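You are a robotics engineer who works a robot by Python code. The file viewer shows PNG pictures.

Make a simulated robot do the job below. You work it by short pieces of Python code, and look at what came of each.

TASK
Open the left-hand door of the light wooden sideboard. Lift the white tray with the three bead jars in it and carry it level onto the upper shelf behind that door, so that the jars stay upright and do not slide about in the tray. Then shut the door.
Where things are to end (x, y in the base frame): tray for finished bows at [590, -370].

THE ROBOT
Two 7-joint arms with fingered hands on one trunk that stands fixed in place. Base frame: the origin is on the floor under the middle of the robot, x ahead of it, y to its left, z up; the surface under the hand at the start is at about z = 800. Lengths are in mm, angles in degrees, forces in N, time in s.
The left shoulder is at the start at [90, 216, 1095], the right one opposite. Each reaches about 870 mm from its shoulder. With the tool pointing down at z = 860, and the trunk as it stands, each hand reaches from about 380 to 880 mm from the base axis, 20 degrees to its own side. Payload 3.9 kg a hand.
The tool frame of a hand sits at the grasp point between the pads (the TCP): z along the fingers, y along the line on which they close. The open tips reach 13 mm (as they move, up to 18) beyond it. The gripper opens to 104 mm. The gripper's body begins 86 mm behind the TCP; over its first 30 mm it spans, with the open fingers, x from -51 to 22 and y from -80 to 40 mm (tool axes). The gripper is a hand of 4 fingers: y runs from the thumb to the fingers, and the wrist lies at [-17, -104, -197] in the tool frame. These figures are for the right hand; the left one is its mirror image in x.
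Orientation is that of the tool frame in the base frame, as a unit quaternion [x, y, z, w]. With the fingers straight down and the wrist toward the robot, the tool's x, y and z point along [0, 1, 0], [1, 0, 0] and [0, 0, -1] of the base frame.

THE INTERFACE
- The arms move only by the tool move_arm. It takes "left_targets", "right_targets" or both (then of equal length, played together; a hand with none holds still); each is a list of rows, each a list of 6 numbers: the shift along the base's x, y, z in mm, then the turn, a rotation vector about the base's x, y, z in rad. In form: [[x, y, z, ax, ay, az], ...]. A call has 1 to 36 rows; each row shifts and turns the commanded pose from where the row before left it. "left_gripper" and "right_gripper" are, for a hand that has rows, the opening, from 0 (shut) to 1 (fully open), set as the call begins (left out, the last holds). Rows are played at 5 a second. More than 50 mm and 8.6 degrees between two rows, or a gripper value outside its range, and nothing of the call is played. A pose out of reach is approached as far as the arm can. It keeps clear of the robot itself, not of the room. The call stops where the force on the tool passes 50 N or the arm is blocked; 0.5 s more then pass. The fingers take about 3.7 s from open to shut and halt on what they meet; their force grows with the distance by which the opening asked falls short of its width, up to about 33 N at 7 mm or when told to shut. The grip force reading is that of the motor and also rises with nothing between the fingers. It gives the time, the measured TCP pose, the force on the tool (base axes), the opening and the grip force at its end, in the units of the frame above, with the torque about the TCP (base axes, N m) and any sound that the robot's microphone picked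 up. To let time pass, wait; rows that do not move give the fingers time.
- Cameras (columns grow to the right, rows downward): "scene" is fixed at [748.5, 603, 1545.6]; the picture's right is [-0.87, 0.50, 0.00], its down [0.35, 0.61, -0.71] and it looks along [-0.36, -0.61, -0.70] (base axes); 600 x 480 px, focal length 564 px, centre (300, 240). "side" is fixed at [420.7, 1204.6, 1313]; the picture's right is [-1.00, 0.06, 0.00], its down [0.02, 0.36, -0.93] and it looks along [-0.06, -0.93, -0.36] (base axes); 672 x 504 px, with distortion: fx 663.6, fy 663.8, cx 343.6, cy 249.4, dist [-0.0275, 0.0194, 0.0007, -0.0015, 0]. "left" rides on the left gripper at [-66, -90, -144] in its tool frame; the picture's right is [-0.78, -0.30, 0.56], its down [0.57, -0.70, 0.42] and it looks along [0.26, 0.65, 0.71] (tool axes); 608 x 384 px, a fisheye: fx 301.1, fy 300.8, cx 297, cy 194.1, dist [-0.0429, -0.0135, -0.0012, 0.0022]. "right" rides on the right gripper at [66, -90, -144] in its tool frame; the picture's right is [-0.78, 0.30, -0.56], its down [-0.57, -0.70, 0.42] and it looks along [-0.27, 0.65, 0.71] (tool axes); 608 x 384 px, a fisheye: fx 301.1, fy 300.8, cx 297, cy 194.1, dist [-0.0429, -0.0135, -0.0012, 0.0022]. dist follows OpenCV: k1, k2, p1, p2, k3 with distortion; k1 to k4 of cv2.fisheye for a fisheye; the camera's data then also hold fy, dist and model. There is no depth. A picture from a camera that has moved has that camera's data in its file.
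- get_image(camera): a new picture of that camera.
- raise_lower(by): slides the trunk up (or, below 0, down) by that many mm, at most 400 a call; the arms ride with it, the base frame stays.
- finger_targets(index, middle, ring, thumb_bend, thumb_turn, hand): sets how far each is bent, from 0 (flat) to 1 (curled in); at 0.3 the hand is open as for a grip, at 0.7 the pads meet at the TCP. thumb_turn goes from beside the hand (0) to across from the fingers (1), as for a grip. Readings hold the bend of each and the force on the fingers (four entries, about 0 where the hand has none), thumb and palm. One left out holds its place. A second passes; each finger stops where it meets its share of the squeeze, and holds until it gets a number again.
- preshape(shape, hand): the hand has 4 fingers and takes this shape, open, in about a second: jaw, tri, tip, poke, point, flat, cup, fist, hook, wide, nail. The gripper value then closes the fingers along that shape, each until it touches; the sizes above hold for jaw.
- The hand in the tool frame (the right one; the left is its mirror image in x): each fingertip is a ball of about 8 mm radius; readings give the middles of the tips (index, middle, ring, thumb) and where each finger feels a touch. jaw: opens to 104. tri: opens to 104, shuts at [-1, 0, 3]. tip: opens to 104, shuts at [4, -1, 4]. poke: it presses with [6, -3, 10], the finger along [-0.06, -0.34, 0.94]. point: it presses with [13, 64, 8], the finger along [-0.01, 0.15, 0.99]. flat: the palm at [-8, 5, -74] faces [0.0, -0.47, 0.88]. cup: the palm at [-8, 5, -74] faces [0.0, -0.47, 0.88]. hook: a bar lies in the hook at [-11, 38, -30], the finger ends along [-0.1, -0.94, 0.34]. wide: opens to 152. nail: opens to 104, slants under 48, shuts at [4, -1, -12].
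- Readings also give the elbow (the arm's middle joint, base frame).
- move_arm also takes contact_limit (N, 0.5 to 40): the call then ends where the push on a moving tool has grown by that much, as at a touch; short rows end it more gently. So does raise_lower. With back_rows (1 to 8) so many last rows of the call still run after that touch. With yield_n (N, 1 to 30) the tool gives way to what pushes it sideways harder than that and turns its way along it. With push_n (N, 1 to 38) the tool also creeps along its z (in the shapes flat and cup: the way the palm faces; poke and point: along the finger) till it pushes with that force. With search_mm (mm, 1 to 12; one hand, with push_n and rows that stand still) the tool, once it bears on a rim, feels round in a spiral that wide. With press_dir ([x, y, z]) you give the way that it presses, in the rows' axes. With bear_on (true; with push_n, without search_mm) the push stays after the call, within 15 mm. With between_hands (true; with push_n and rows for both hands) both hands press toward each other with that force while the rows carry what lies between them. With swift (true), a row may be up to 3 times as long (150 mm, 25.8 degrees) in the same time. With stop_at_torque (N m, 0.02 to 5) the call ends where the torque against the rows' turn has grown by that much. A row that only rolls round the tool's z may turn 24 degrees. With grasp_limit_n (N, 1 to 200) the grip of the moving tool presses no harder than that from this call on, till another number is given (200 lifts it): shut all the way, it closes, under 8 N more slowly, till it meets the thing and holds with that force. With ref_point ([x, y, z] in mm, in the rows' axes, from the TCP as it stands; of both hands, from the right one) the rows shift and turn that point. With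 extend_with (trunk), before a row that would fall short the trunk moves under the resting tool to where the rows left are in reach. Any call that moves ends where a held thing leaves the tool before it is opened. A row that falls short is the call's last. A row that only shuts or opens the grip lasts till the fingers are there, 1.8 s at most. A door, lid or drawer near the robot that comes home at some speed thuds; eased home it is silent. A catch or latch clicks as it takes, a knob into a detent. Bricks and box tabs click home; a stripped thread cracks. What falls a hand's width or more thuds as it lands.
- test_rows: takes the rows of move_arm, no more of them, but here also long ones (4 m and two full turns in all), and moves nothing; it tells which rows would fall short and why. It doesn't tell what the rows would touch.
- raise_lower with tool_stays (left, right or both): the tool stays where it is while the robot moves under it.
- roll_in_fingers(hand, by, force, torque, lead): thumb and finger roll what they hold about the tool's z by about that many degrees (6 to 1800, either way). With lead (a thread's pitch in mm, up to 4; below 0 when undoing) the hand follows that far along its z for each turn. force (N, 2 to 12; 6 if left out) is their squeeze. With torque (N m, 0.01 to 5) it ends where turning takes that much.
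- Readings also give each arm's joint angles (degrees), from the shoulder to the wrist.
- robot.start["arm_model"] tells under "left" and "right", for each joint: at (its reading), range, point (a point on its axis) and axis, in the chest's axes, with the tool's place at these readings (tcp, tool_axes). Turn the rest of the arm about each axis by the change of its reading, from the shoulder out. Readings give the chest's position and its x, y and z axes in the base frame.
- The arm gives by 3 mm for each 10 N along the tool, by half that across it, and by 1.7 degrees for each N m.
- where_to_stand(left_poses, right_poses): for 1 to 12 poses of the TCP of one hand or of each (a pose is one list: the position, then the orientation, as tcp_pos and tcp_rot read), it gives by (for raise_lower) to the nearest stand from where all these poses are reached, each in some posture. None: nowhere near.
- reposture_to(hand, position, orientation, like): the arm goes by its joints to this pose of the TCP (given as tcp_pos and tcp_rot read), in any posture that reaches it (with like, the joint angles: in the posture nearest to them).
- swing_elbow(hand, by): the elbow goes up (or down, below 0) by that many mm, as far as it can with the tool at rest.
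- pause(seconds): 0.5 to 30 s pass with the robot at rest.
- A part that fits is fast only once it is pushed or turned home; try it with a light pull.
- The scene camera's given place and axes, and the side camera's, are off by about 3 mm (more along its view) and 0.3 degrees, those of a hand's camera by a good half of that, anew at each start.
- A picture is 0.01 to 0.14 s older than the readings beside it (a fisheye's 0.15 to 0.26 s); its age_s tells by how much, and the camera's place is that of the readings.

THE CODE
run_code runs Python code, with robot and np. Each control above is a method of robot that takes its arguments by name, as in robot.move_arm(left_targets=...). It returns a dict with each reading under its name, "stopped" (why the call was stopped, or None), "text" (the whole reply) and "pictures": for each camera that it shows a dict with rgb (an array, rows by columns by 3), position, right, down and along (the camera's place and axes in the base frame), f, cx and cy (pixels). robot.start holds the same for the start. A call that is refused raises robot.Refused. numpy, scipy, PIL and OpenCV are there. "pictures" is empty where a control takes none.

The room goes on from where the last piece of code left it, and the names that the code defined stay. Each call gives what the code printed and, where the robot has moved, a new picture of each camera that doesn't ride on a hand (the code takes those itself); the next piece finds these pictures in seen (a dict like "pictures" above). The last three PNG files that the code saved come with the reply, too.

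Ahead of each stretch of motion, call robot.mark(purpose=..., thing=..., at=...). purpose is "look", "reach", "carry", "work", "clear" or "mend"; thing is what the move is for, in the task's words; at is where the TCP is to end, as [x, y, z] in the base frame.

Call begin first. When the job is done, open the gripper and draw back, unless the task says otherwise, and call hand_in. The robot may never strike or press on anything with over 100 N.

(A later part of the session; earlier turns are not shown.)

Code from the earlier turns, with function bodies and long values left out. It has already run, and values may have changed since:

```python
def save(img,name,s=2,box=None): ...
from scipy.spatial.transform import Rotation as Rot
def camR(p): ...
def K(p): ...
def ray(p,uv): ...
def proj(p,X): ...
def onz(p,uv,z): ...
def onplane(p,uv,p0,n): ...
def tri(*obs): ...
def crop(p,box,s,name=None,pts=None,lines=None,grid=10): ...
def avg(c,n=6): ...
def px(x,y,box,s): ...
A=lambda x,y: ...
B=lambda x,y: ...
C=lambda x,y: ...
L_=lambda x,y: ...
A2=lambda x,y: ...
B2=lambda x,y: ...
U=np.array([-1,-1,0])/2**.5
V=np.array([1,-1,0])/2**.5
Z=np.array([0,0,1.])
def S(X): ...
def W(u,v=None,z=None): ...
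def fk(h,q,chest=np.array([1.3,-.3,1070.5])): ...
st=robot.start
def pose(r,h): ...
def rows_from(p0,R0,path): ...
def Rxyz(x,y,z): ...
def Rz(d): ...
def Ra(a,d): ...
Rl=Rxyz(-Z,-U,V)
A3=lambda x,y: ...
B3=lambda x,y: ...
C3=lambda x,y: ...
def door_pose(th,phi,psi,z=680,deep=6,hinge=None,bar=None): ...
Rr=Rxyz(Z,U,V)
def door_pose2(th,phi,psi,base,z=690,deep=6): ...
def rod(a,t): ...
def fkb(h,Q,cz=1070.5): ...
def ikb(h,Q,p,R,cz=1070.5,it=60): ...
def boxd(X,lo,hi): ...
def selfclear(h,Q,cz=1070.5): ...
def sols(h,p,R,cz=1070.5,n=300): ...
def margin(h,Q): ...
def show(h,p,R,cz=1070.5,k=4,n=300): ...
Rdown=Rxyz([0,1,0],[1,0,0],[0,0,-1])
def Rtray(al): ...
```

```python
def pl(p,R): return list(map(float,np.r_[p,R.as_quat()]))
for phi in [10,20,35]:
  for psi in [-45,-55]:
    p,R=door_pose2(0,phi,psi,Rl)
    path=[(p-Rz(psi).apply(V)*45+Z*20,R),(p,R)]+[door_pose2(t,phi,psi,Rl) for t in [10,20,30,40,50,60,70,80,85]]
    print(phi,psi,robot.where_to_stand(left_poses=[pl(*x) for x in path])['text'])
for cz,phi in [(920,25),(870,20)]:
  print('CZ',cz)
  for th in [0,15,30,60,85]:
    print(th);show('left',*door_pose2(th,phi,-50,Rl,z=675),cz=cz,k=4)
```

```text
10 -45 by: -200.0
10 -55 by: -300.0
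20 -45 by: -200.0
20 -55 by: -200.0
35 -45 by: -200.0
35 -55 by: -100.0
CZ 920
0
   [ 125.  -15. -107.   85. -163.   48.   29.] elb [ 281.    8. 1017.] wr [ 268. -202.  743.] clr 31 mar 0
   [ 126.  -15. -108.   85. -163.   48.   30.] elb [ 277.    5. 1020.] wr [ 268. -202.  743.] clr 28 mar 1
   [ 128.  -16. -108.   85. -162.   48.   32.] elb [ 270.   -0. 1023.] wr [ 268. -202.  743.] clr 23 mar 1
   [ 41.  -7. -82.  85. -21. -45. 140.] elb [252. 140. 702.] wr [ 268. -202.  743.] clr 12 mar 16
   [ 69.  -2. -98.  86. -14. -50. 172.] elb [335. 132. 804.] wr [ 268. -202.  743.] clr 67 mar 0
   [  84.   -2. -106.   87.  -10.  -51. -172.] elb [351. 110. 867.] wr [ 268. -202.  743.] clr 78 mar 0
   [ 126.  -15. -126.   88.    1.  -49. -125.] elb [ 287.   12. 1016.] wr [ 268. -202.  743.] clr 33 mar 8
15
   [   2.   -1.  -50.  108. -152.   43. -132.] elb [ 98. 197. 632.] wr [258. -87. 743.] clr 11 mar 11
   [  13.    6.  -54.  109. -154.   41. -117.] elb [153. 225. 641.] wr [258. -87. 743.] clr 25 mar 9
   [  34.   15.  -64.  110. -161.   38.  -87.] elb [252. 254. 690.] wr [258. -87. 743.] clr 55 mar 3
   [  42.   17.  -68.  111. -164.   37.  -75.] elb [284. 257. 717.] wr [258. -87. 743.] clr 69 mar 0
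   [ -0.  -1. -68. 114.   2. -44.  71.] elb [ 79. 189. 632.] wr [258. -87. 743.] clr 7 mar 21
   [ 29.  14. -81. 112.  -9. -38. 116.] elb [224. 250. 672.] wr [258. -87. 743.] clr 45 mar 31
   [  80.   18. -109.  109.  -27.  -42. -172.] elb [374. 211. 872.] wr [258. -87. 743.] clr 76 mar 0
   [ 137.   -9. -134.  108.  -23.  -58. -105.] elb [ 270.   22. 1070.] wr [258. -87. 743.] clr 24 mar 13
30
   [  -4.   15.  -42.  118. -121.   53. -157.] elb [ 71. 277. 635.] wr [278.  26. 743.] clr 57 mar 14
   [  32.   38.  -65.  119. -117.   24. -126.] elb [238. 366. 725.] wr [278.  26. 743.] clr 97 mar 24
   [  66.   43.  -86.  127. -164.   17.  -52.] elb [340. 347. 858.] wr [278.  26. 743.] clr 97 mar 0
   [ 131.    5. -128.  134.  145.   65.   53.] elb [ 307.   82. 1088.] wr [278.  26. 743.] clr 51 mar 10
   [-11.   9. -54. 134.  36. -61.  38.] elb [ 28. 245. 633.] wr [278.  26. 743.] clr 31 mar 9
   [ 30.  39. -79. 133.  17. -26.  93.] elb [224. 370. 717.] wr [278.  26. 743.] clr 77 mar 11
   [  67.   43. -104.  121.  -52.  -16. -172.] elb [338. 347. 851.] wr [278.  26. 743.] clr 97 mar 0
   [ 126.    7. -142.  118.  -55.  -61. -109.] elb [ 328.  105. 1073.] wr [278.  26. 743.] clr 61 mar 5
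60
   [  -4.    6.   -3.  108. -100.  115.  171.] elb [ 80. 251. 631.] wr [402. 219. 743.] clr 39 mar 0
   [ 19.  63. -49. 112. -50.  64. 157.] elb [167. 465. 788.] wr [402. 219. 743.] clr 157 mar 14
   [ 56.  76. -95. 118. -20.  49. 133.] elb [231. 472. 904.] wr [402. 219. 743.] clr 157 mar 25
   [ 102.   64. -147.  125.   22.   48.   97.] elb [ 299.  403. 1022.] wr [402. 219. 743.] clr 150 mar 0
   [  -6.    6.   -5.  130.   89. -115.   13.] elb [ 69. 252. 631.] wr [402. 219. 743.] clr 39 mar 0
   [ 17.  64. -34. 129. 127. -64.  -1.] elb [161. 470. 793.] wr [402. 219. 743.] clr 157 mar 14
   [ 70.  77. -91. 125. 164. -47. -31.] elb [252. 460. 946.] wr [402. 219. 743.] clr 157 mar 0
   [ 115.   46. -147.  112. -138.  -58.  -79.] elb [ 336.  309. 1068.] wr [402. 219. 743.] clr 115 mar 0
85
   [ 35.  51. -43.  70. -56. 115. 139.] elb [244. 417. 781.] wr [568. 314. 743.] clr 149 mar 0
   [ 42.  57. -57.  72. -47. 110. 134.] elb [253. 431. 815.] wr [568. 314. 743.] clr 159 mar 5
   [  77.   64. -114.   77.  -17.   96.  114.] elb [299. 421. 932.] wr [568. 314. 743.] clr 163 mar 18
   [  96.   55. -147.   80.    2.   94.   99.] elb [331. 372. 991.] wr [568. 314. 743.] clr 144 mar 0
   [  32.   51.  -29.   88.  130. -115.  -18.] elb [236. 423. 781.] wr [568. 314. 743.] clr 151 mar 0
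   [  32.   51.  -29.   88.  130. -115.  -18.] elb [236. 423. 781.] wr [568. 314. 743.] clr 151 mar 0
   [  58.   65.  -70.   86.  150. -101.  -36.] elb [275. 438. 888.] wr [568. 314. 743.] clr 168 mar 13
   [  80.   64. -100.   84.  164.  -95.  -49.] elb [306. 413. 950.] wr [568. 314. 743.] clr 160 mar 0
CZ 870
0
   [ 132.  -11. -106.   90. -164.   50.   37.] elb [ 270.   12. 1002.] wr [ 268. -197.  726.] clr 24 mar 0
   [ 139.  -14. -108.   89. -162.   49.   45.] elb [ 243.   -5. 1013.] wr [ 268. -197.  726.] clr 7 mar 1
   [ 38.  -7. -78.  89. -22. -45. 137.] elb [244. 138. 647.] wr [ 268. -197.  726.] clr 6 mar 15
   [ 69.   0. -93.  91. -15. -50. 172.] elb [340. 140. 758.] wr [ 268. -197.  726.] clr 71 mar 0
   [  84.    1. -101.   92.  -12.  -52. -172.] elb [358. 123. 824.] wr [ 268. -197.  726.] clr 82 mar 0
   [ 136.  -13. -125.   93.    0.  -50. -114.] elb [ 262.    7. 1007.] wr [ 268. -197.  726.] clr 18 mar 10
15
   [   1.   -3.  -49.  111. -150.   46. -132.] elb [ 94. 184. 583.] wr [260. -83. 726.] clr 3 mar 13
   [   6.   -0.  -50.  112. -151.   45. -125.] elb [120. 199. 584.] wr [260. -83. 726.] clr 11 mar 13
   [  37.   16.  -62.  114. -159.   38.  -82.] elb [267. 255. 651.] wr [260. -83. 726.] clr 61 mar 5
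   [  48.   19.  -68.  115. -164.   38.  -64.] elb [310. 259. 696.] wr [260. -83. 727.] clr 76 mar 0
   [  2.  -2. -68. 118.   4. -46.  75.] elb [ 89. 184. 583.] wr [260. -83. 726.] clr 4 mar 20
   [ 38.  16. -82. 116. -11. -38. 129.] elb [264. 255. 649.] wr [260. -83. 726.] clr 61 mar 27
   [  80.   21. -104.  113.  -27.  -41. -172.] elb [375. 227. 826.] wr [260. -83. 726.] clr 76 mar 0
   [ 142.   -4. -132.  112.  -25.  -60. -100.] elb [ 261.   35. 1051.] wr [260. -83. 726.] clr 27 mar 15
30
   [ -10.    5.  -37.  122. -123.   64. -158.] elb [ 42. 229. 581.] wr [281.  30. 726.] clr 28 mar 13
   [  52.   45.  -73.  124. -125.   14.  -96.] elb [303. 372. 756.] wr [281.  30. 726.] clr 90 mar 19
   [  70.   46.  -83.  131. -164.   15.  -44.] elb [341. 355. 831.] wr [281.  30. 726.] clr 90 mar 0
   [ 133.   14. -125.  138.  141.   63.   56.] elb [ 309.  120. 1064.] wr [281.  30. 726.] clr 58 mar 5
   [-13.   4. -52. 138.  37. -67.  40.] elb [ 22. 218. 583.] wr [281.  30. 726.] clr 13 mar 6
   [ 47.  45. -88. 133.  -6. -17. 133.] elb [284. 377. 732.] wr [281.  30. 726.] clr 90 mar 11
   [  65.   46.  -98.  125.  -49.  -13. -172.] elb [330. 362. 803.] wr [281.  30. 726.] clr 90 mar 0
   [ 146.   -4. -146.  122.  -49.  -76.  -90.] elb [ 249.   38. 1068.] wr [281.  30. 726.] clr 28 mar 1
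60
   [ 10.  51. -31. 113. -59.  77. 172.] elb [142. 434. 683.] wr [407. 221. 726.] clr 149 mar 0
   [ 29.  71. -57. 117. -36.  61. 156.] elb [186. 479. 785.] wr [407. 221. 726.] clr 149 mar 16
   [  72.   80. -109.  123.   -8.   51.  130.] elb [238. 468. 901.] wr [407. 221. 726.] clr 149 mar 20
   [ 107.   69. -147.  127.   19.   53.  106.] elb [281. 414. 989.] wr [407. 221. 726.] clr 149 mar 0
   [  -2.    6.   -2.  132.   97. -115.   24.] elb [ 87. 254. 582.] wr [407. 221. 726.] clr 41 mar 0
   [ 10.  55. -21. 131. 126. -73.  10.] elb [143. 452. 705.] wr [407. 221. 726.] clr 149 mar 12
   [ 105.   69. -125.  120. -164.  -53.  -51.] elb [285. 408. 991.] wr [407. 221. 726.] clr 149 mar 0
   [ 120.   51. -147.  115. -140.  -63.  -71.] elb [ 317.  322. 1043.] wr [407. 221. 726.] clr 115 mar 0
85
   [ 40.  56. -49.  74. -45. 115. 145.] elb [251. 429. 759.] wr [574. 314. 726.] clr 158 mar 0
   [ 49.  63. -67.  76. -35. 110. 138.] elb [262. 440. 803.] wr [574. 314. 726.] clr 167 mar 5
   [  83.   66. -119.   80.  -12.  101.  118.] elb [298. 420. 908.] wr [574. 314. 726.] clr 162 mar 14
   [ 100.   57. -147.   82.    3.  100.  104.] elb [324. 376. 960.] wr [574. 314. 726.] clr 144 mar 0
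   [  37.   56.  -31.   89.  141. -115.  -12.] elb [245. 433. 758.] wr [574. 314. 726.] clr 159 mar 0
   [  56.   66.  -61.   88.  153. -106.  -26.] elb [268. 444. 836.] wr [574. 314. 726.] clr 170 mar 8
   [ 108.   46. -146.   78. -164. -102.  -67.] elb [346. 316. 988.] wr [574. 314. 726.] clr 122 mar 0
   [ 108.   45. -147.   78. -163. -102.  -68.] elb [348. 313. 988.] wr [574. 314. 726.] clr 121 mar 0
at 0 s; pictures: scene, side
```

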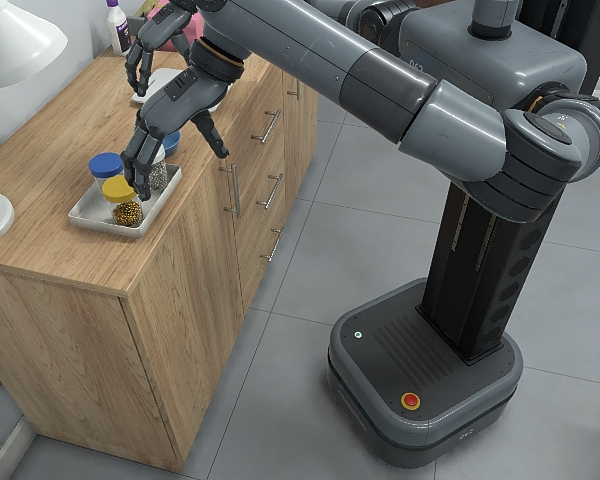

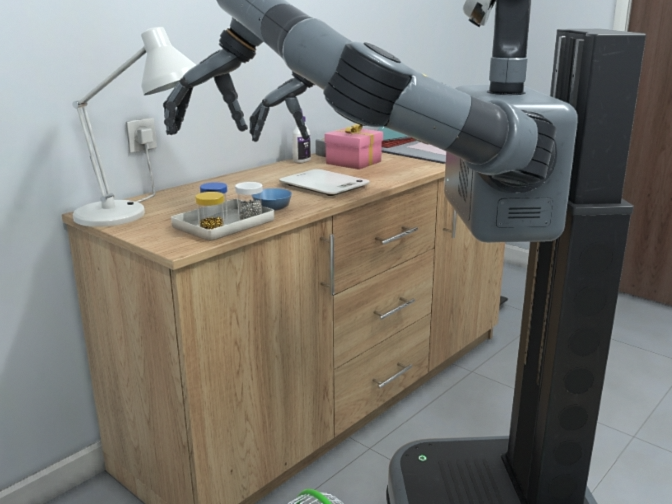

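```python
for base,phi,psi in [(Rr,45,-20),(Rl,45,30)]:
  print('----',phi,psi)
  for th in [0,25,50,72]:
    print(th);show('right',*door_pose2(th,phi,psi,base,z=695),k=3)
  p,R=door_pose2(0,phi,psi,base)
  path=[(p-V*70+Z*200,R),(p-Rz(psi).apply(V)*45+Z*20,R),(p,R)]+[door_pose2(t,phi,psi,base) for t in range(10,91,10)]
  print(robot.test_rows(right_targets=rows_from(*pose(st,'right'),path))['text'])
```

```text
---- 45 -20
0
   [-12.  -1.   1. 122. 118. 115. -39.] elb [  39. -216.  782.] wr [ 389. -215.  822.] clr 18 mar 0
   [  53.   69.  -87.  105. -122.  112.   45.] elb [ 250. -455. 1024.] wr [ 389. -215.  822.] clr 173 mar 3
   [  98.   46. -147.  102.  -88.   76.   55.] elb [ 353. -332. 1142.] wr [ 389. -214.  822.] clr 133 mar 0
   [ -10.   -0.  -10.  103.  -55. -115.  163.] elb [  49. -216.  781.] wr [ 389. -215.  822.] clr 19 mar 0
   [ -10.   -3.   -7.  103.  -58. -113.  161.] elb [  49. -202.  781.] wr [ 389. -215.  822.] clr 11 mar 2
   [  99.   48. -147.  124.   87.  -78. -104.] elb [ 347. -341. 1149.] wr [ 389. -215.  822.] clr 135 mar 0
25
   [ 52.  46. -86. 100. -95. 115.  86.] elb [ 298. -379.  957.] wr [374. -74. 822.] clr 140 mar 0
   [ 52.  46. -86. 100. -95. 115.  86.] elb [ 298. -379.  957.] wr [374. -74. 822.] clr 140 mar 0
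   [ 104.   22. -147.  102.  -45.   69.   70.] elb [ 378. -209. 1138.] wr [374. -74. 822.] clr 102 mar 0
   [  52.   49.  -86.  122.   95. -115.  -72.] elb [ 294. -388.  962.] wr [374. -74. 822.] clr 144 mar 0
   [  53.   49.  -87.  122.   95. -114.  -72.] elb [ 296. -387.  965.] wr [374. -74. 822.] clr 144 mar 0
   [ 119.   -3. -146.  112.  164.  -55. -113.] elb [ 333.  -72. 1169.] wr [374. -74. 822.] clr 63 mar 0
50
   [ 45.  17. -70.  75. -89. 115. 110.] elb [ 297. -254.  880.] wr [419.  61. 822.] clr 74 mar 0
   [ 66.  21. -97.  76. -63.  96. 106.] elb [ 353. -244.  964.] wr [419.  61. 822.] clr 100 mar 18
   [ 108.   -0. -147.   85.   -1.   72.   71.] elb [ 355.  -99. 1124.] wr [419.  61. 822.] clr 78 mar 0
   [  44.   19.  -69.   98.  100. -115.  -47.] elb [ 295. -264.  880.] wr [419.  61. 822.] clr 78 mar 0
   [ 75.  22. -96.  96. 126. -89. -58.] elb [ 370. -235. 1006.] wr [419.  61. 822.] clr 106 mar 26
   [ 119.  -16. -141.   81. -164.  -74. -105.] elb [ 303.  -22. 1138.] wr [419.  61. 822.] clr 44 mar 0
72
   [  51.  -15.  -35.   29. -117.  113.  108.] elb [284. -97. 904.] wr [503. 154. 822.] clr 30 mar 2
   [ 67.  -7. -90.  30. -55.  98. 108.] elb [ 321. -110.  944.] wr [503. 154. 822.] clr 58 mar 16
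   [  92.  -12. -147.   43.   14.   87.   90.] elb [ 335.  -72. 1029.] wr [503. 154. 822.] clr 67 mar 0
   [  47.  -14.  -45.   54.   78. -115.  -47.] elb [ 273. -106.  887.] wr [503. 154. 822.] clr 23 mar 0
   [ 71.  -3. -82.  53. 126. -93. -53.] elb [ 339. -120.  971.] wr [503. 154. 822.] clr 69 mar 19
   [  98.  -21. -139.   36. -164.  -90.  -78.] elb [ 306.  -28. 1042.] wr [503. 154. 822.] clr 49 mar 0
right hand would fall short: row 1, 2, 3, 4, 5, 6, 7, 8, 9, 10, 11, 12 (row 1: joint 1, 4 at its end (1 is at the shoulder); short by 171.0 mm and 134.0 degrees; no clear posture reaches the last pose from here; with extend_with the robot looks for a place from which the rows are in reach)
right fingertips at the last pose, as now bent (base frame): [[378.0, 281.0, 697.0], [391.0, 288.0, 680.0], [410.0, 296.0, 666.0], [437.0, 177.0, 690.0]]
---- 45 30
0
   [ -17.  -10.   52.  113. -117.   92.   37.] elb [   2. -195.  789.] wr [ 212. -460.  846.] clr 0 mar 13
   [-66.  85.   6. 127.  41.  12. -47.] elb [ -35. -497. 1093.] wr [ 212. -460.  846.] clr 190 mar 0
   [-56. 132. -15. 131.  97.  47. -74.] elb [ 163. -463. 1195.] wr [ 212. -460.  846.] clr 168 mar 9
   [ -22.   -8.   38.  132.   61.  -90. -122.] elb [ -17. -197.  793.] wr [ 212. -460.  846.] clr 0 mar 11
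   [  87.   18.  145.  114.  -48. -108.  144.] elb [ 378. -248. 1060.] wr [ 212. -460.  846.] clr 112 mar 1
   [ -56.  123.   -9.  110. -110.  -40.  135.] elb [ 130. -483. 1178.] wr [ 212. -460.  846.] clr 181 mar 10
25
   [-65.  37. -27. 138. -59. -21.   9.] elb [-187. -341.  969.] wr [ 109. -221.  846.] clr 44 mar 1
   [144. 137. 126. 133. -72. -51.  56.] elb [   0. -482. 1038.] wr [ 109. -221.  846.] clr 44 mar 9
   [170. 132. 102. 133. -66. -59.  62.] elb [  55. -494. 1046.] wr [ 109. -221.  846.] clr 44 mar 0
50
   [  -3.   22.  -74.  134.  125.  106. -166.] elb [  63. -304.  792.] wr [117.  39. 846.] clr 21 mar 6
   [  10.   23.  -79.  134.  134.  115. -159.] elb [ 129. -309.  799.] wr [117.  39. 846.] clr 21 mar 0
   [  87.    0. -110.  116. -134.  115.  -79.] elb [ 358. -118. 1034.] wr [117.  39. 846.] clr 0 mar 0
   [  -2.   20.  -87.  116.  -57. -105.   34.] elb [  60. -294.  789.] wr [117.  39. 846.] clr 21 mar 9
   [  11.   22.  -95.  118.  -45. -115.   43.] elb [ 130. -301.  796.] wr [117.  39. 846.] clr 21 mar 0
   [  89.    1. -125.  132.   47. -115.  122.] elb [ 362. -125. 1038.] wr [117.  39. 846.] clr 0 mar 0
72
   [  82.  -18.  -96.   67. -132.  115.  -97.] elb [ 308.  -45. 1001.] wr [215. 247. 846.] clr 51 mar 0
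   [  83.  -18.  -96.   67. -130.  115.  -96.] elb [ 308.  -44. 1004.] wr [215. 247. 846.] clr 51 mar 0
   [ 101.  -23. -107.   64. -107.  102.  -90.] elb [ 292.   -9. 1060.] wr [215. 247. 846.] clr 41 mar 0
   [  84.  -16. -107.   86.   62. -115.  107.] elb [ 315.  -52. 1004.] wr [215. 247. 846.] clr 55 mar 0
   [  87.  -17. -108.   87.   65. -113.  108.] elb [ 314.  -46. 1015.] wr [215. 247. 846.] clr 55 mar 1
   [ 107.  -22. -113.   87.   85.  -98.  112.] elb [ 289.   -4. 1083.] wr [215. 247. 846.] clr 38 mar 0
right hand would fall short: row 1, 2, 3, 4, 5, 6, 7, 8, 9, 10, 11, 12 (row 1: joint 4 at its end (1 is at the shoulder); short by 144.0 mm and 62.0 degrees; no clear posture reaches the last pose from here; with extend_with the robot looks for a place from which the rows are in reach)
right fingertips at the last pose, as now bent (base frame): [[475.0, 220.0, 680.0], [471.0, 203.0, 696.0], [467.0, 189.0, 716.0], [358.0, 244.0, 690.0]]
at 0 s; pictures: scene, side
```

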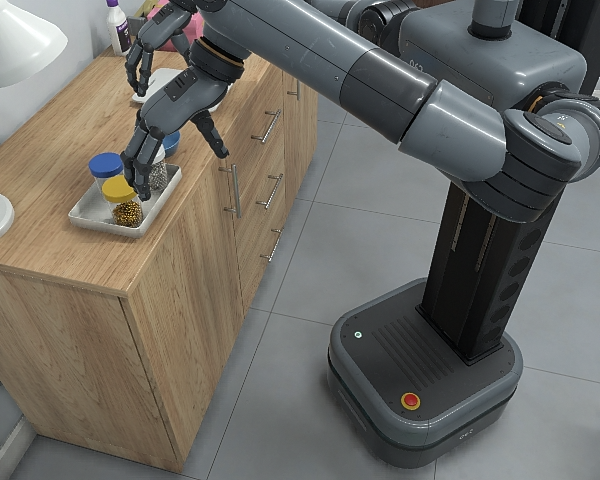

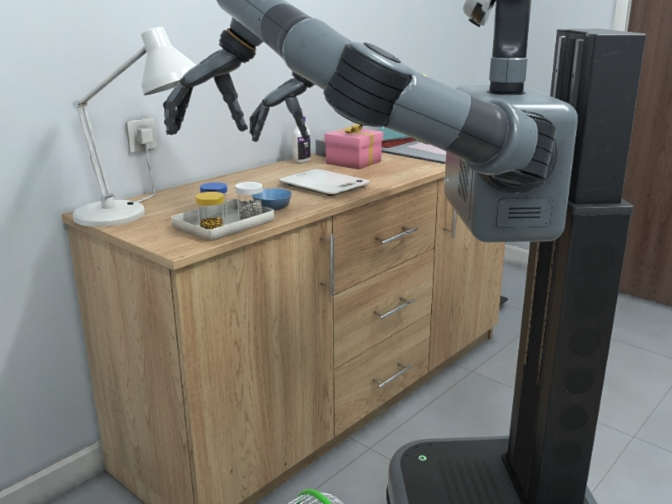

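```python
PHI,PSI=20,-52
pg,Rg=door_pose2(0,PHI,PSI,Rl,z=675)
p1=W(300,-125,915)
show('left',p1,Rg,k=6)
q0=np.array(st['left_joint angles'])
Q,ok=ikb('left',np.array([[45,25,-85,105,-10,-25,130.]]),p1,Rg);q1=Q[0];print(q1,ok)
T=np.linspace(0,1,15)[:,None];P_,R_,pts,_=fkb('left',q0*(1-T)+q1*T)
for a,b in zip(P_,pts): print(a.round(),S(a).round(),'wr',b[5].round(),'elb',b[3].round())
print(robot.where_to_stand(left_poses=[pl(p1,Rg)])['text'])
for phi,psi in [(20,-52),(20,-45),(20,-58),(10,-52),(0,-52)]:
    print(phi,psi,[robot.where_to_stand(left_poses=[pl(*door_pose2(t,phi,psi,Rl,z=875))])['by'] for t in [0,10,20,30,40,50,60,70,80,85,90]])
```

```text
[   6.    1.  -35.  119. -151.   52. -123.] elb [124. 210. 785.] wr [315. -13. 966.] clr 17 mar 12
   [  13.    9.  -37.  120. -151.   49. -112.] elb [164. 245. 795.] wr [315. -13. 966.] clr 36 mar 12
   [  25.   20.  -43.  120. -153.   46.  -94.] elb [223. 290. 829.] wr [315. -13. 966.] clr 66 mar 11
   [  38.   29.  -51.  121. -156.   43.  -75.] elb [277. 320. 882.] wr [315. -13. 966.] clr 99 mar 8
   [  54.   36.  -61.  123. -161.   41.  -53.] elb [322. 332. 950.] wr [315. -13. 966.] clr 123 mar 2
   [  61.   38.  -66.  124. -164.   41.  -44.] elb [338. 332. 983.] wr [315. -13. 966.] clr 129 mar 0
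   [  4.   0. -54. 125.   4. -53.  77.] elb [108. 198. 783.] wr [315. -13. 966.] clr 11 mar 18
   [ 29.  23. -66. 125.  -2. -45. 117.] elb [233. 299. 838.] wr [315. -13. 966.] clr 75 mar 18
   [ 68.  39. -92. 123. -19. -41. 172.] elb [ 347.  329. 1006.] wr [315. -13. 966.] clr 132 mar 0
   [  81.   40. -102.  122.  -23.  -42. -172.] elb [ 364.  314. 1065.] wr [315. -13. 966.] clr 132 mar 0
   [  97.   38. -114.  121.  -27.  -45. -153.] elb [ 370.  282. 1137.] wr [315. -13. 966.] clr 122 mar 18
   [ 151.    1. -145.  120.  -25.  -62.  -86.] elb [ 235.   53. 1296.] wr [315. -13. 966.] clr 36 mar 1
[ 43.2   31.85 -74.66 124.61  -8.36 -42.44 138.38] [ True]
[ 589.   12. 1096.] [   3. -148. 1096.] wr [ 485.   28. 1293.] elb [ 337.  324. 1205.]
[ 569.  -49. 1062.] [  60. -120. 1062.] wr [ 483.   19. 1256.] elb [ 345.  324. 1184.]
[ 543. -102. 1040.] [ 116. -100. 1040.] wr [ 478.   12. 1221.] elb [ 351.  325. 1162.]
[ 516. -146. 1031.] [ 166.  -89. 1031.] wr [ 470.    6. 1188.] elb [ 356.  325. 1140.]
[ 493. -179. 1029.] [ 206.  -82. 1029.] wr [ 461.    1. 1158.] elb [ 359.  325. 1117.]
[ 476. -201. 1030.] [ 233.  -78. 1030.] wr [ 450.   -3. 1129.] elb [ 360.  326. 1093.]
[ 464. -214. 1029.] [ 251.  -77. 1029.] wr [ 438.   -6. 1103.] elb [ 360.  326. 1070.]
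[ 456. -221. 1023.] [ 262.  -77. 1023.] wr [ 425.   -8. 1080.] elb [ 357.  327. 1046.]
[ 449. -225. 1012.] [ 269.  -81. 1012.] wr [ 411.   -9. 1058.] elb [ 353.  327. 1023.]
[ 440. -226.  999.] [277. -86. 999.] wr [ 396.  -11. 1038.] elb [ 346.  328. 1000.]
[ 429. -226.  984.] [284. -93. 984.] wr [ 381.  -11. 1020.] elb [338. 328. 977.]
[ 418. -226.  969.] [ 292. -101.  969.] wr [ 365.  -12. 1004.] elb [327. 327. 955.]
[ 409. -224.  954.] [ 297. -109.  954.] wr [349. -12. 990.] elb [316. 327. 934.]
[ 402. -221.  937.] [ 300. -116.  937.] wr [332. -13. 977.] elb [302. 326. 914.]
[ 395. -215.  915.] [ 300. -125.  915.] wr [315. -13. 966.] elb [287. 325. 895.]
by: 0.0
20 -52 [-100.0, 0.0, 0.0, 0.0, 0.0, 0.0, 0.0, 0.0, 0.0, -100.0, -100.0]
20 -45 [0.0, -100.0, 0.0, 0.0, 0.0, 0.0, 0.0, 0.0, 0.0, 0.0, -100.0]
20 -58 [-100.0, 0.0, 0.0, 0.0, 0.0, 0.0, 0.0, 0.0, 0.0, -100.0, 0.0]
10 -52 [0.0, 0.0, 0.0, 0.0, 0.0, 0.0, 0.0, 0.0, 0.0, -100.0, None]
0 -52 [0.0, 0.0, 0.0, 0.0, 0.0, 0.0, 0.0, 0.0, -100.0, -100.0, None]
at 0 s; pictures: scene, side
```

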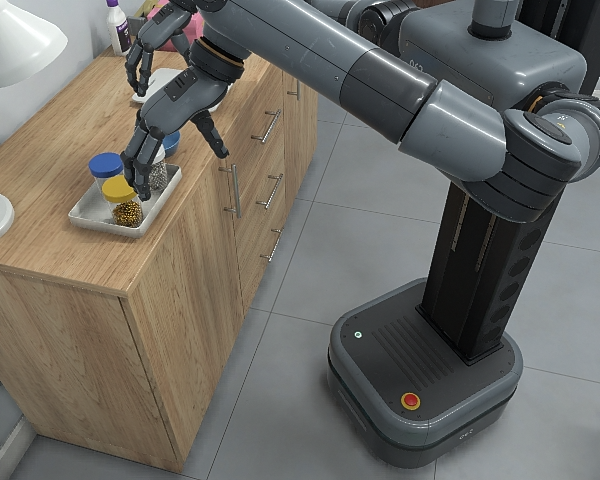

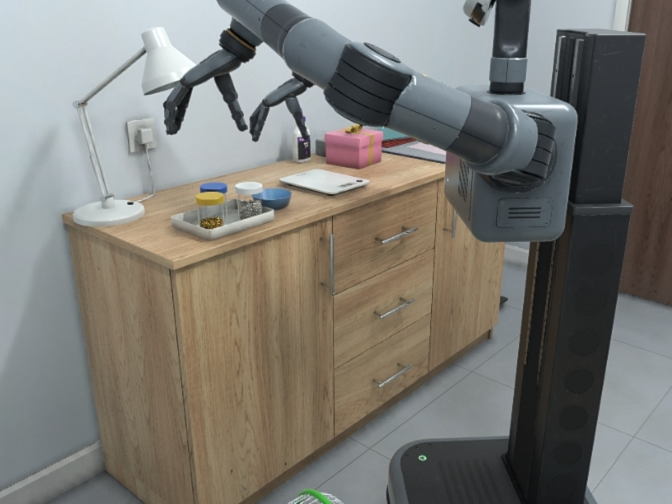

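```python
def rep(r,hs=('left',)):
    print('t',r.get('time'),'stopped:',r['stopped'],'chest',r.get('chest position'))
    for h in hs:
        print(h,'pos',r[h+'_tcp_pos'],'S',S(r[h+'_tcp_pos']).round(1),'rot',r[h+'_tcp_rot'],'F',r[h+'_contact_force'],'T',r[h+'_ft_torque'])
        print('   w',r[h+'_grip_width'],'gf',r[h+'_gripper_force'],'bend',r[h+'_bend'],'ff',r[h+'_finger forces'],'tips',r[h+'_fingertips'])
        print('   q',r[h+'_joint angles'],'elb',r[h+'_elbow'])
    for k in r:
        if k not in st: print('   ',k,r[k])
robot.mark(purpose='reach',thing='left-hand door of the sideboard',at=[float(x) for x in pg.round()])
r=robot.reposture_to(hand='left',position=[float(x) for x in p1],orientation=[float(x) for x in Rg.as_quat()],like=[float(x) for x in q1])
rep(r,('left','right'))
P1={c:avg(c,2) for c in ['left','right']}
save(np.vstack([P1['left']['rgb'],P1['right']['rgb']]),'hands.png',1.5)
```

```text
t 5.3 stopped: None chest [1.3, -0.3, 1070.3]
left pos [394.6, -215.0, 913.7] S [ 300.8 -125.4  913.7] rot [0.614, 0.542, -0.43, 0.379] F [0.1, 0.1, -0.2] T [-0.02, -0.02, -0.02]
   w 103.8 gf 0.0 bend [0.3, 0.3, 0.3, 0.3, 0.98] ff [0.0, 0.0, 0.0, 0.0, 0.0, 0.0] tips [[-12.3, 59.7, 3.7], [10.8, 60.4, 4.2], [35.1, 60.3, -0.4], [0.7, -59.7, 1.7]]
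   q [42.9, 31.7, -74.4, 124.6, -8.2, -42.3, 137.9] elb [282.4, 328.4, 893.1]
right pos [475.3, -376.0, 998.3] S [357.6  45.5 998.3] rot [0.707, 0.708, 0.0, 0.0] F [0.3, -0.9, 0.7] T [0.01, 0.02, -0.01]
   w 103.5 gf 0.1 bend [0.3, 0.3, 0.3, 0.3, 0.98] ff [0.0, 0.0, 0.1, 0.1, 0.0, 0.0] tips [[11.6, 59.1, 3.3], [-11.1, 60.3, 3.6], [-35.3, 59.9, 0.1], [-0.3, -59.8, 1.1]]
   q [0.4, 73.7, 25.9, 131.5, 72.5, -90.0, 33.0] elb [96.4, -502.6, 999.6]
at 5 s; pictures: scene, side, hands.png
```

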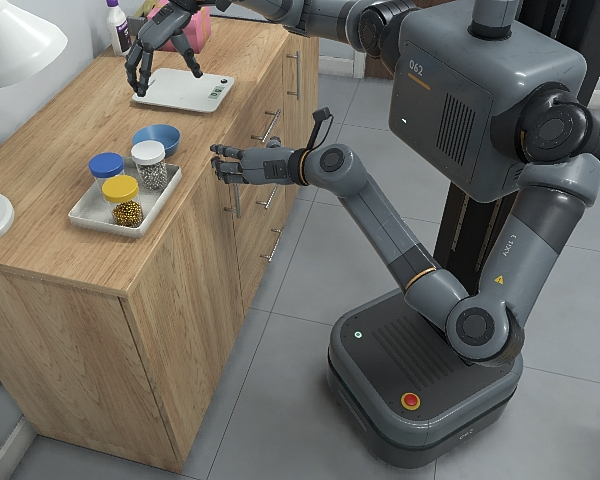

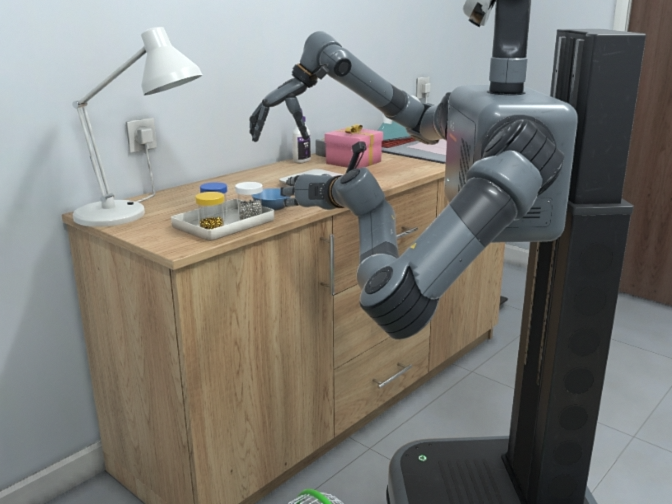

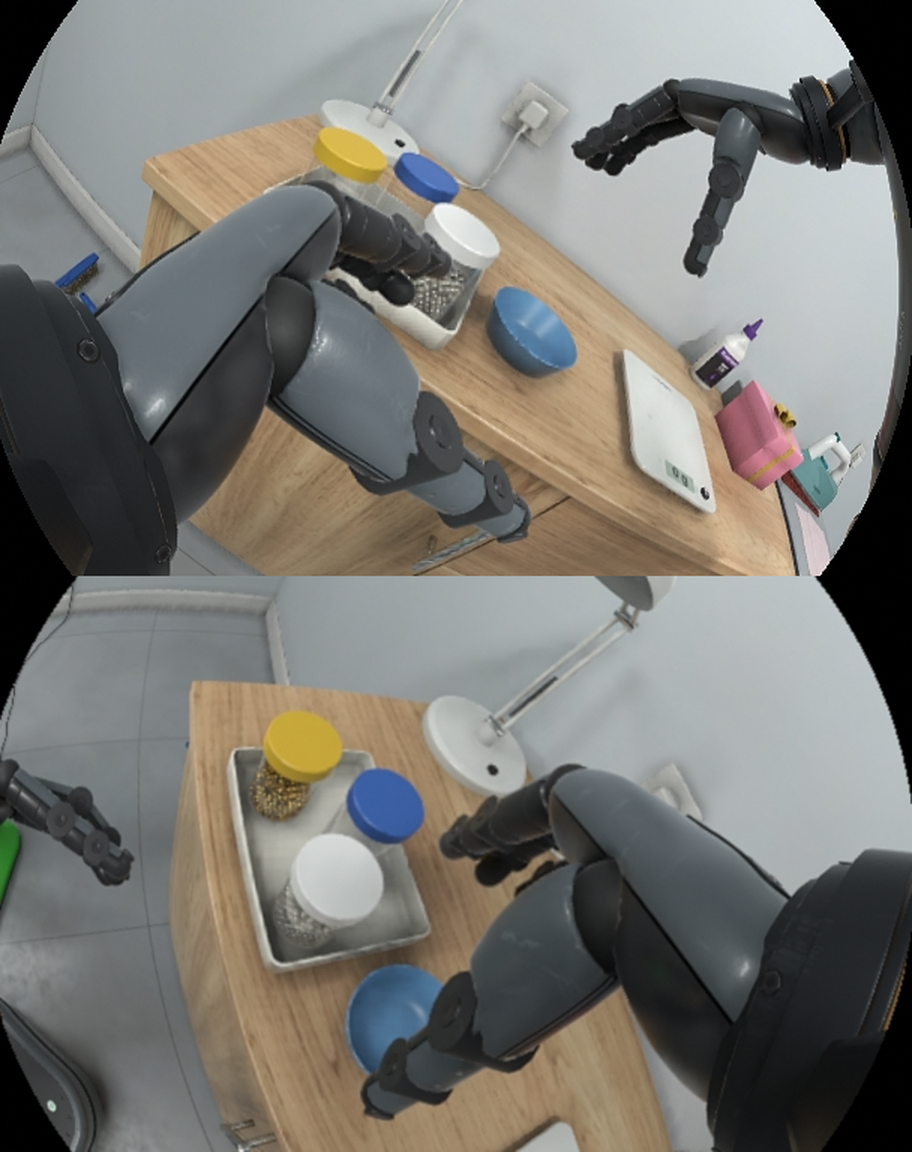

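```python
cur=r
for dz in [150,200,250]:
 for phi in [10,20,30]:
  for psi in [-42,-52]:
    p,R=door_pose2(0,phi,psi,Rl,z=675+dz)
    path=[(p-Rz(psi).apply(V)*50,R),(p,R)]+[door_pose2(t,phi,psi,Rl,z=675+dz) for t in range(5,91,5)]
    t=robot.test_rows(left_targets=rows_from(*pose(cur,'left'),path))
    print(dz,phi,psi,t['text'].split('\n')[0][:200])
crop(P1['left'],(370,30,590,200),6,'a.png')
crop(P1['right'],(0,110,110,220),8,'b.png')
```

```text
150 10 -42 every row is in reach
150 10 -52 left hand would fall short: row 20 (row 20: joint 6 at its end (1 is at the shoulder); short by 8.0 mm and 1.0 degrees; no clear posture reaches the last pose from here; it does with the tool turned b
150 20 -42 every row is in reach
150 20 -52 every row is in reach
150 30 -42 every row is in reach
150 30 -52 every row is in reach
200 10 -42 every row is in reach
200 10 -52 left hand would fall short: row 20 (row 20: joint 6 at its end (1 is at the shoulder); short by 10.0 mm and 1.0 degrees; no clear posture reaches the last pose from here; it does with the tool turned 
200 20 -42 every row is in reach
200 20 -52 every row is in reach
200 30 -42 every row is in reach
200 30 -52 every row is in reach
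250 10 -42 every row is in reach
250 10 -52 left hand would fall short: row 20 (row 20: joint 6 at its end (1 is at the shoulder); short by 16.0 mm and 2.0 degrees; no clear posture reaches the last pose from here; it does with the tool turned 
250 20 -42 every row is in reach
250 20 -52 every row is in reach
250 30 -42 every row is in reach
250 30 -52 every row is in reach
at 5 s; pictures: scene, side, a.png, b.png
```

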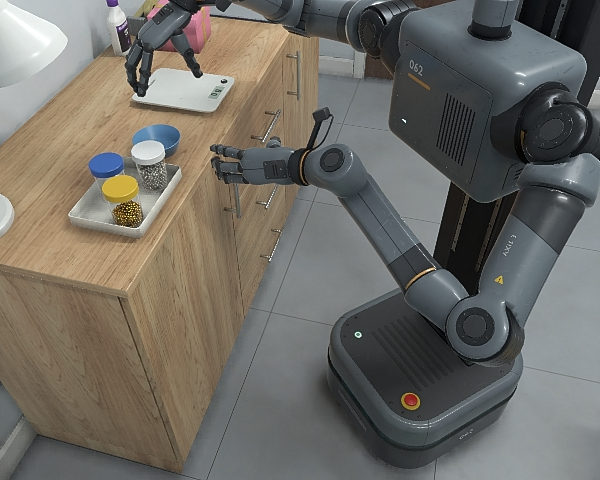

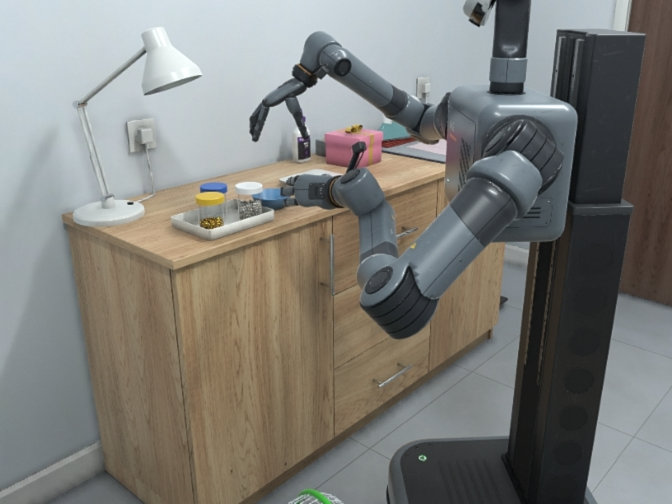

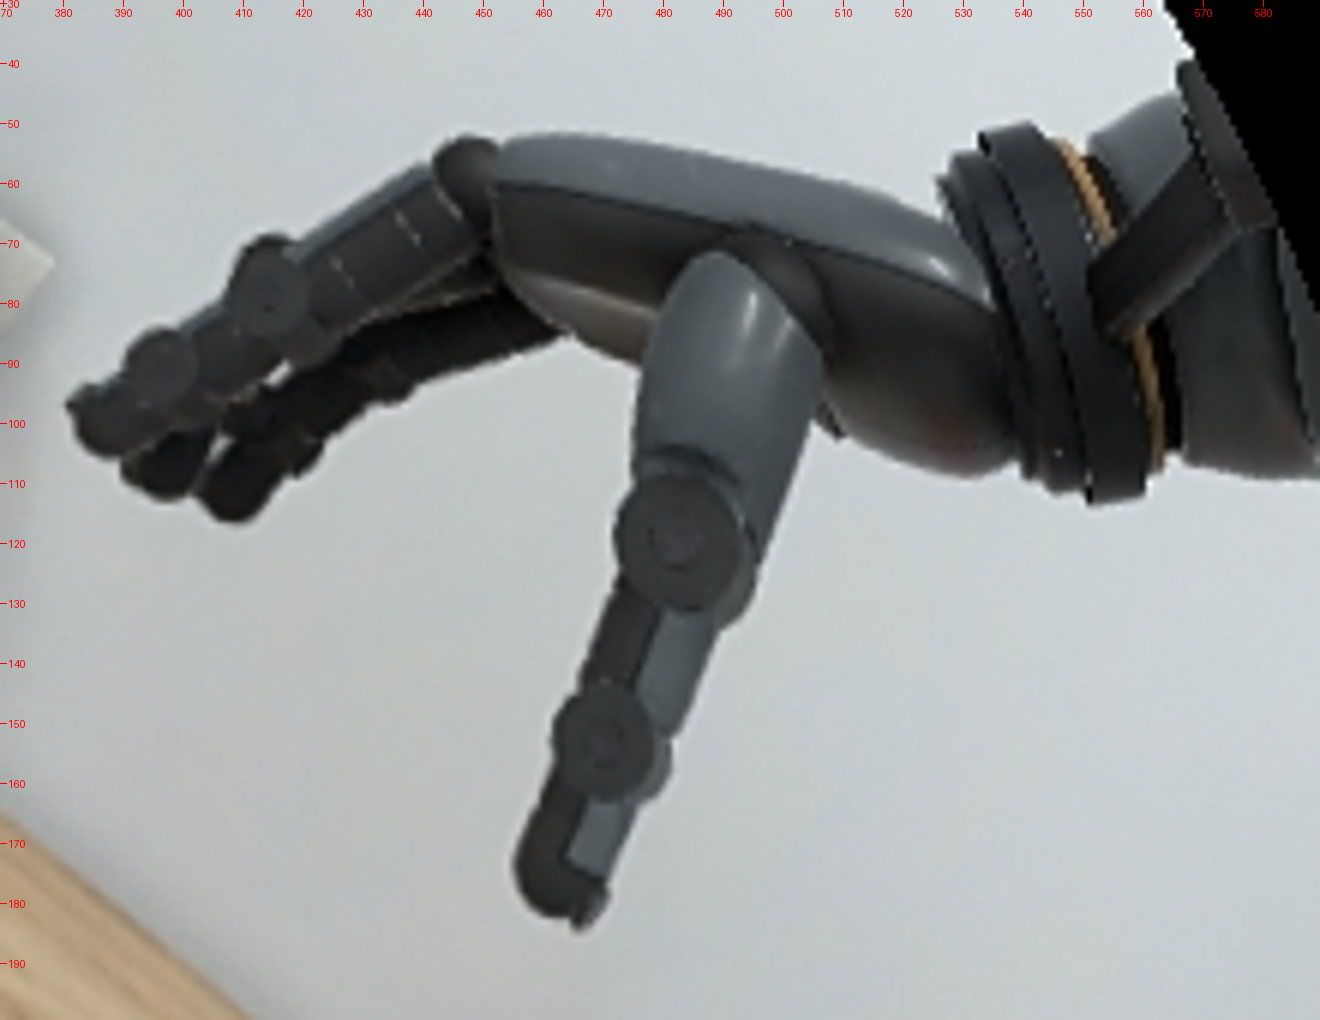

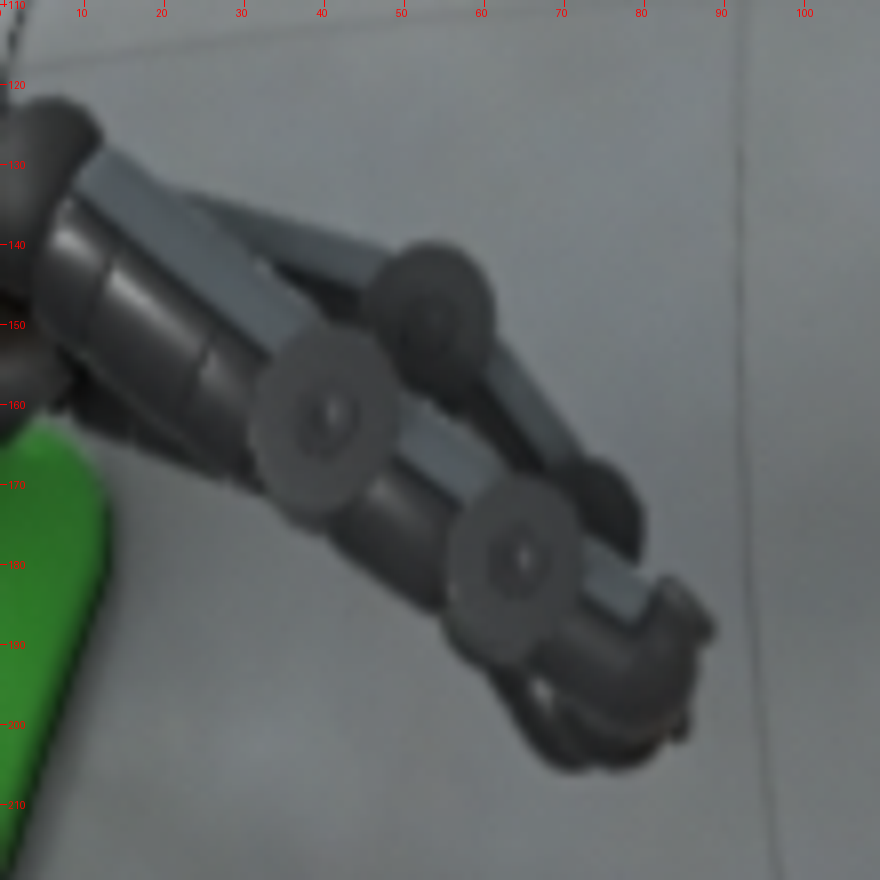

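```python
r=robot.raise_lower(by=-200,tool_stays='right')
rep(r,('left','right')); cur=r
P2={c:avg(c,3) for c in ['left','right']}
bar=[W(452,-29,745),W(452,-29,575)]
hl=[bar,[W(452,-29,726),W(452,8,726)],[W(452,-29,598),W(452,8,598)]]
crop(P2['left'],(0,0,608,384),2,'a.png',lines=hl,grid=20)
```

```text
t 8.9 stopped: None chest [0.1, -0.1, 869.8]
left pos [395.2, -215.0, 715.6] S [ 300.4 -125.   715.6] rot [0.615, 0.541, -0.429, 0.38] F [0.2, 0.0, -0.1] T [0.01, 0.0, -0.01]
   w 103.8 gf 0.0 bend [0.3, 0.3, 0.3, 0.3, 0.98] ff [0.0, 0.0, 0.1, 0.1, 0.1, 0.0] tips [[-12.3, 59.7, 3.7], [10.8, 60.4, 4.2], [35.1, 60.3, -0.4], [0.7, -59.7, 1.7]]
   q [43.2, 31.8, -74.4, 124.6, -8.0, -42.3, 138.0] elb [289.1, 323.6, 695.6]
right pos [475.2, -375.9, 998.7] S [357.6  45.3 998.7] rot [0.707, 0.708, 0.0, 0.0] F [-0.1, 0.6, -0.6] T [-0.01, -0.04, -0.01]
   w 103.5 gf 0.1 bend [0.3, 0.3, 0.3, 0.3, 0.98] ff [0.1, 0.0, 0.0, 0.1, 0.1, 0.0] tips [[11.6, 59.1, 3.3], [-11.1, 60.3, 3.6], [-35.3, 59.9, 0.1], [-0.3, -59.8, 1.1]]
   q [47.5, 104.9, -2.1, 109.5, 103.1, -92.7, 31.3] elb [113.3, -493.3, 973.0]
at 9 s; pictures: scene, side, a.png
```

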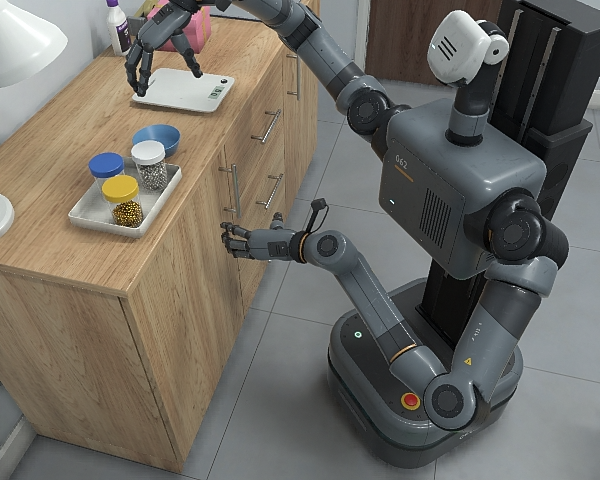

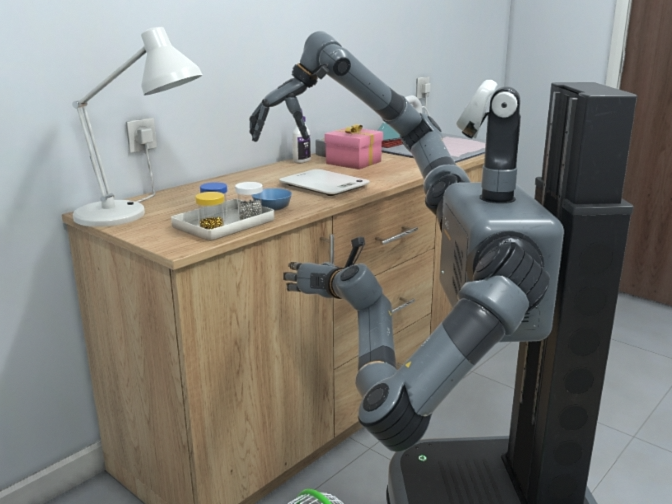

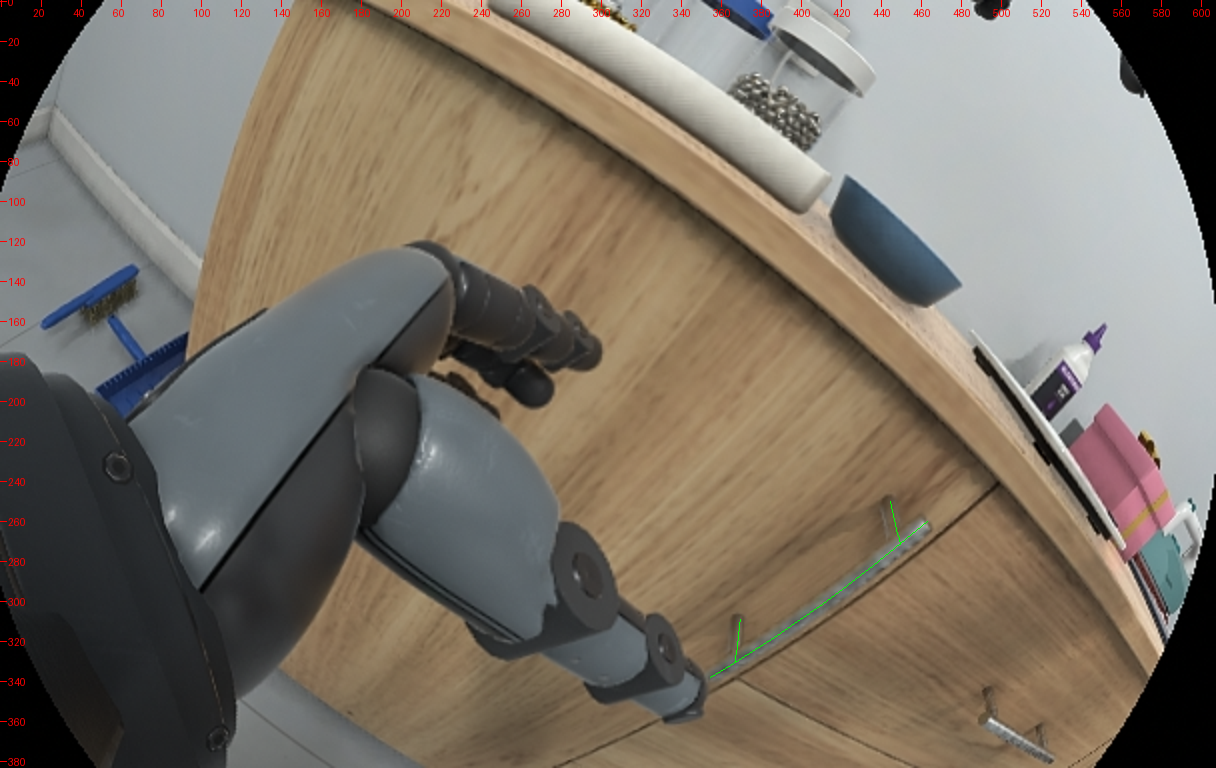

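```python
PHI,PSI=20,-42
def ease(n,kind='cos'):
    t=np.arange(1,n+1)/n
    return (1-np.cos(np.pi*t))/2 if kind=='cos' else 10*t**3-15*t**4+6*t**5
def line(p0,R0,p1,R1,n,kind='cos'):
    rv=(R1*R0.inv()).as_rotvec()
    return [(p0+(p1-p0)*s,Rot.from_rotvec(rv*s)*R0) for s in ease(n,kind)]
def fl(p): return [float(x) for x in np.round(p)]
pg,Rg=door_pose2(0,PHI,PSI,Rl,z=675)
pre=pg-Rz(PSI).apply(V)*50+Z*5
p0,R0=pose(cur,'left')
rows=rows_from(p0,R0,line(p0,R0,pre,Rg,12))
print(robot.test_rows(left_targets=rows)['text'])
robot.mark(purpose='reach',thing='left-hand door of the sideboard',at=fl(pg))
r=robot.move_arm(left_targets=rows,left_gripper=0.29); rep(r); cur=r
P3={c:avg(c,3) for c in ['left','right']}
crop(P3['left'],(220,130,520,384),4,'a.png',lines=hl,grid=20)
crop(P3['right'],(0,200,220,384),5,'b.png',lines=hl,grid=20)
crop(P2['left'],(330,220,530,384),6,'c.png',grid=20)
```

```text
every row is in reach
left fingertips at the last pose, as now bent (base frame): [[413.0, -350.0, 689.0], [414.0, -343.0, 668.0], [413.0, -331.0, 646.0], [294.0, -350.0, 679.0]]
t 11.7 stopped: None chest [0.2, -0.2, 870.3]
left pos [354.1, -347.2, 680.0] S [422.9 -60.6 680. ] rot [0.562, 0.596, -0.392, 0.418] F [-0.1, 0.3, 0.0] T [0.01, 0.04, 0.04]
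   w 28.9 gf 0.0 bend [0.59, 0.58, 0.58, 0.59, 1.0] ff [0.0, 0.1, 0.0, 0.0, 0.0, 0.1] tips [[-9.2, 23.0, 3.3], [10.9, 23.4, 4.0], [30.8, 23.3, 0.3], [0.3, -24.3, 2.7]]
   q [40.0, 0.0, -82.3, 99.7, -26.4, -58.0, 146.5] elb [256.5, 172.3, 646.4]
    left joints allow a turn about the tool's z of [60.0, -20.0]
at 12 s; pictures: scene, side, a.png, b.png, c.png
```

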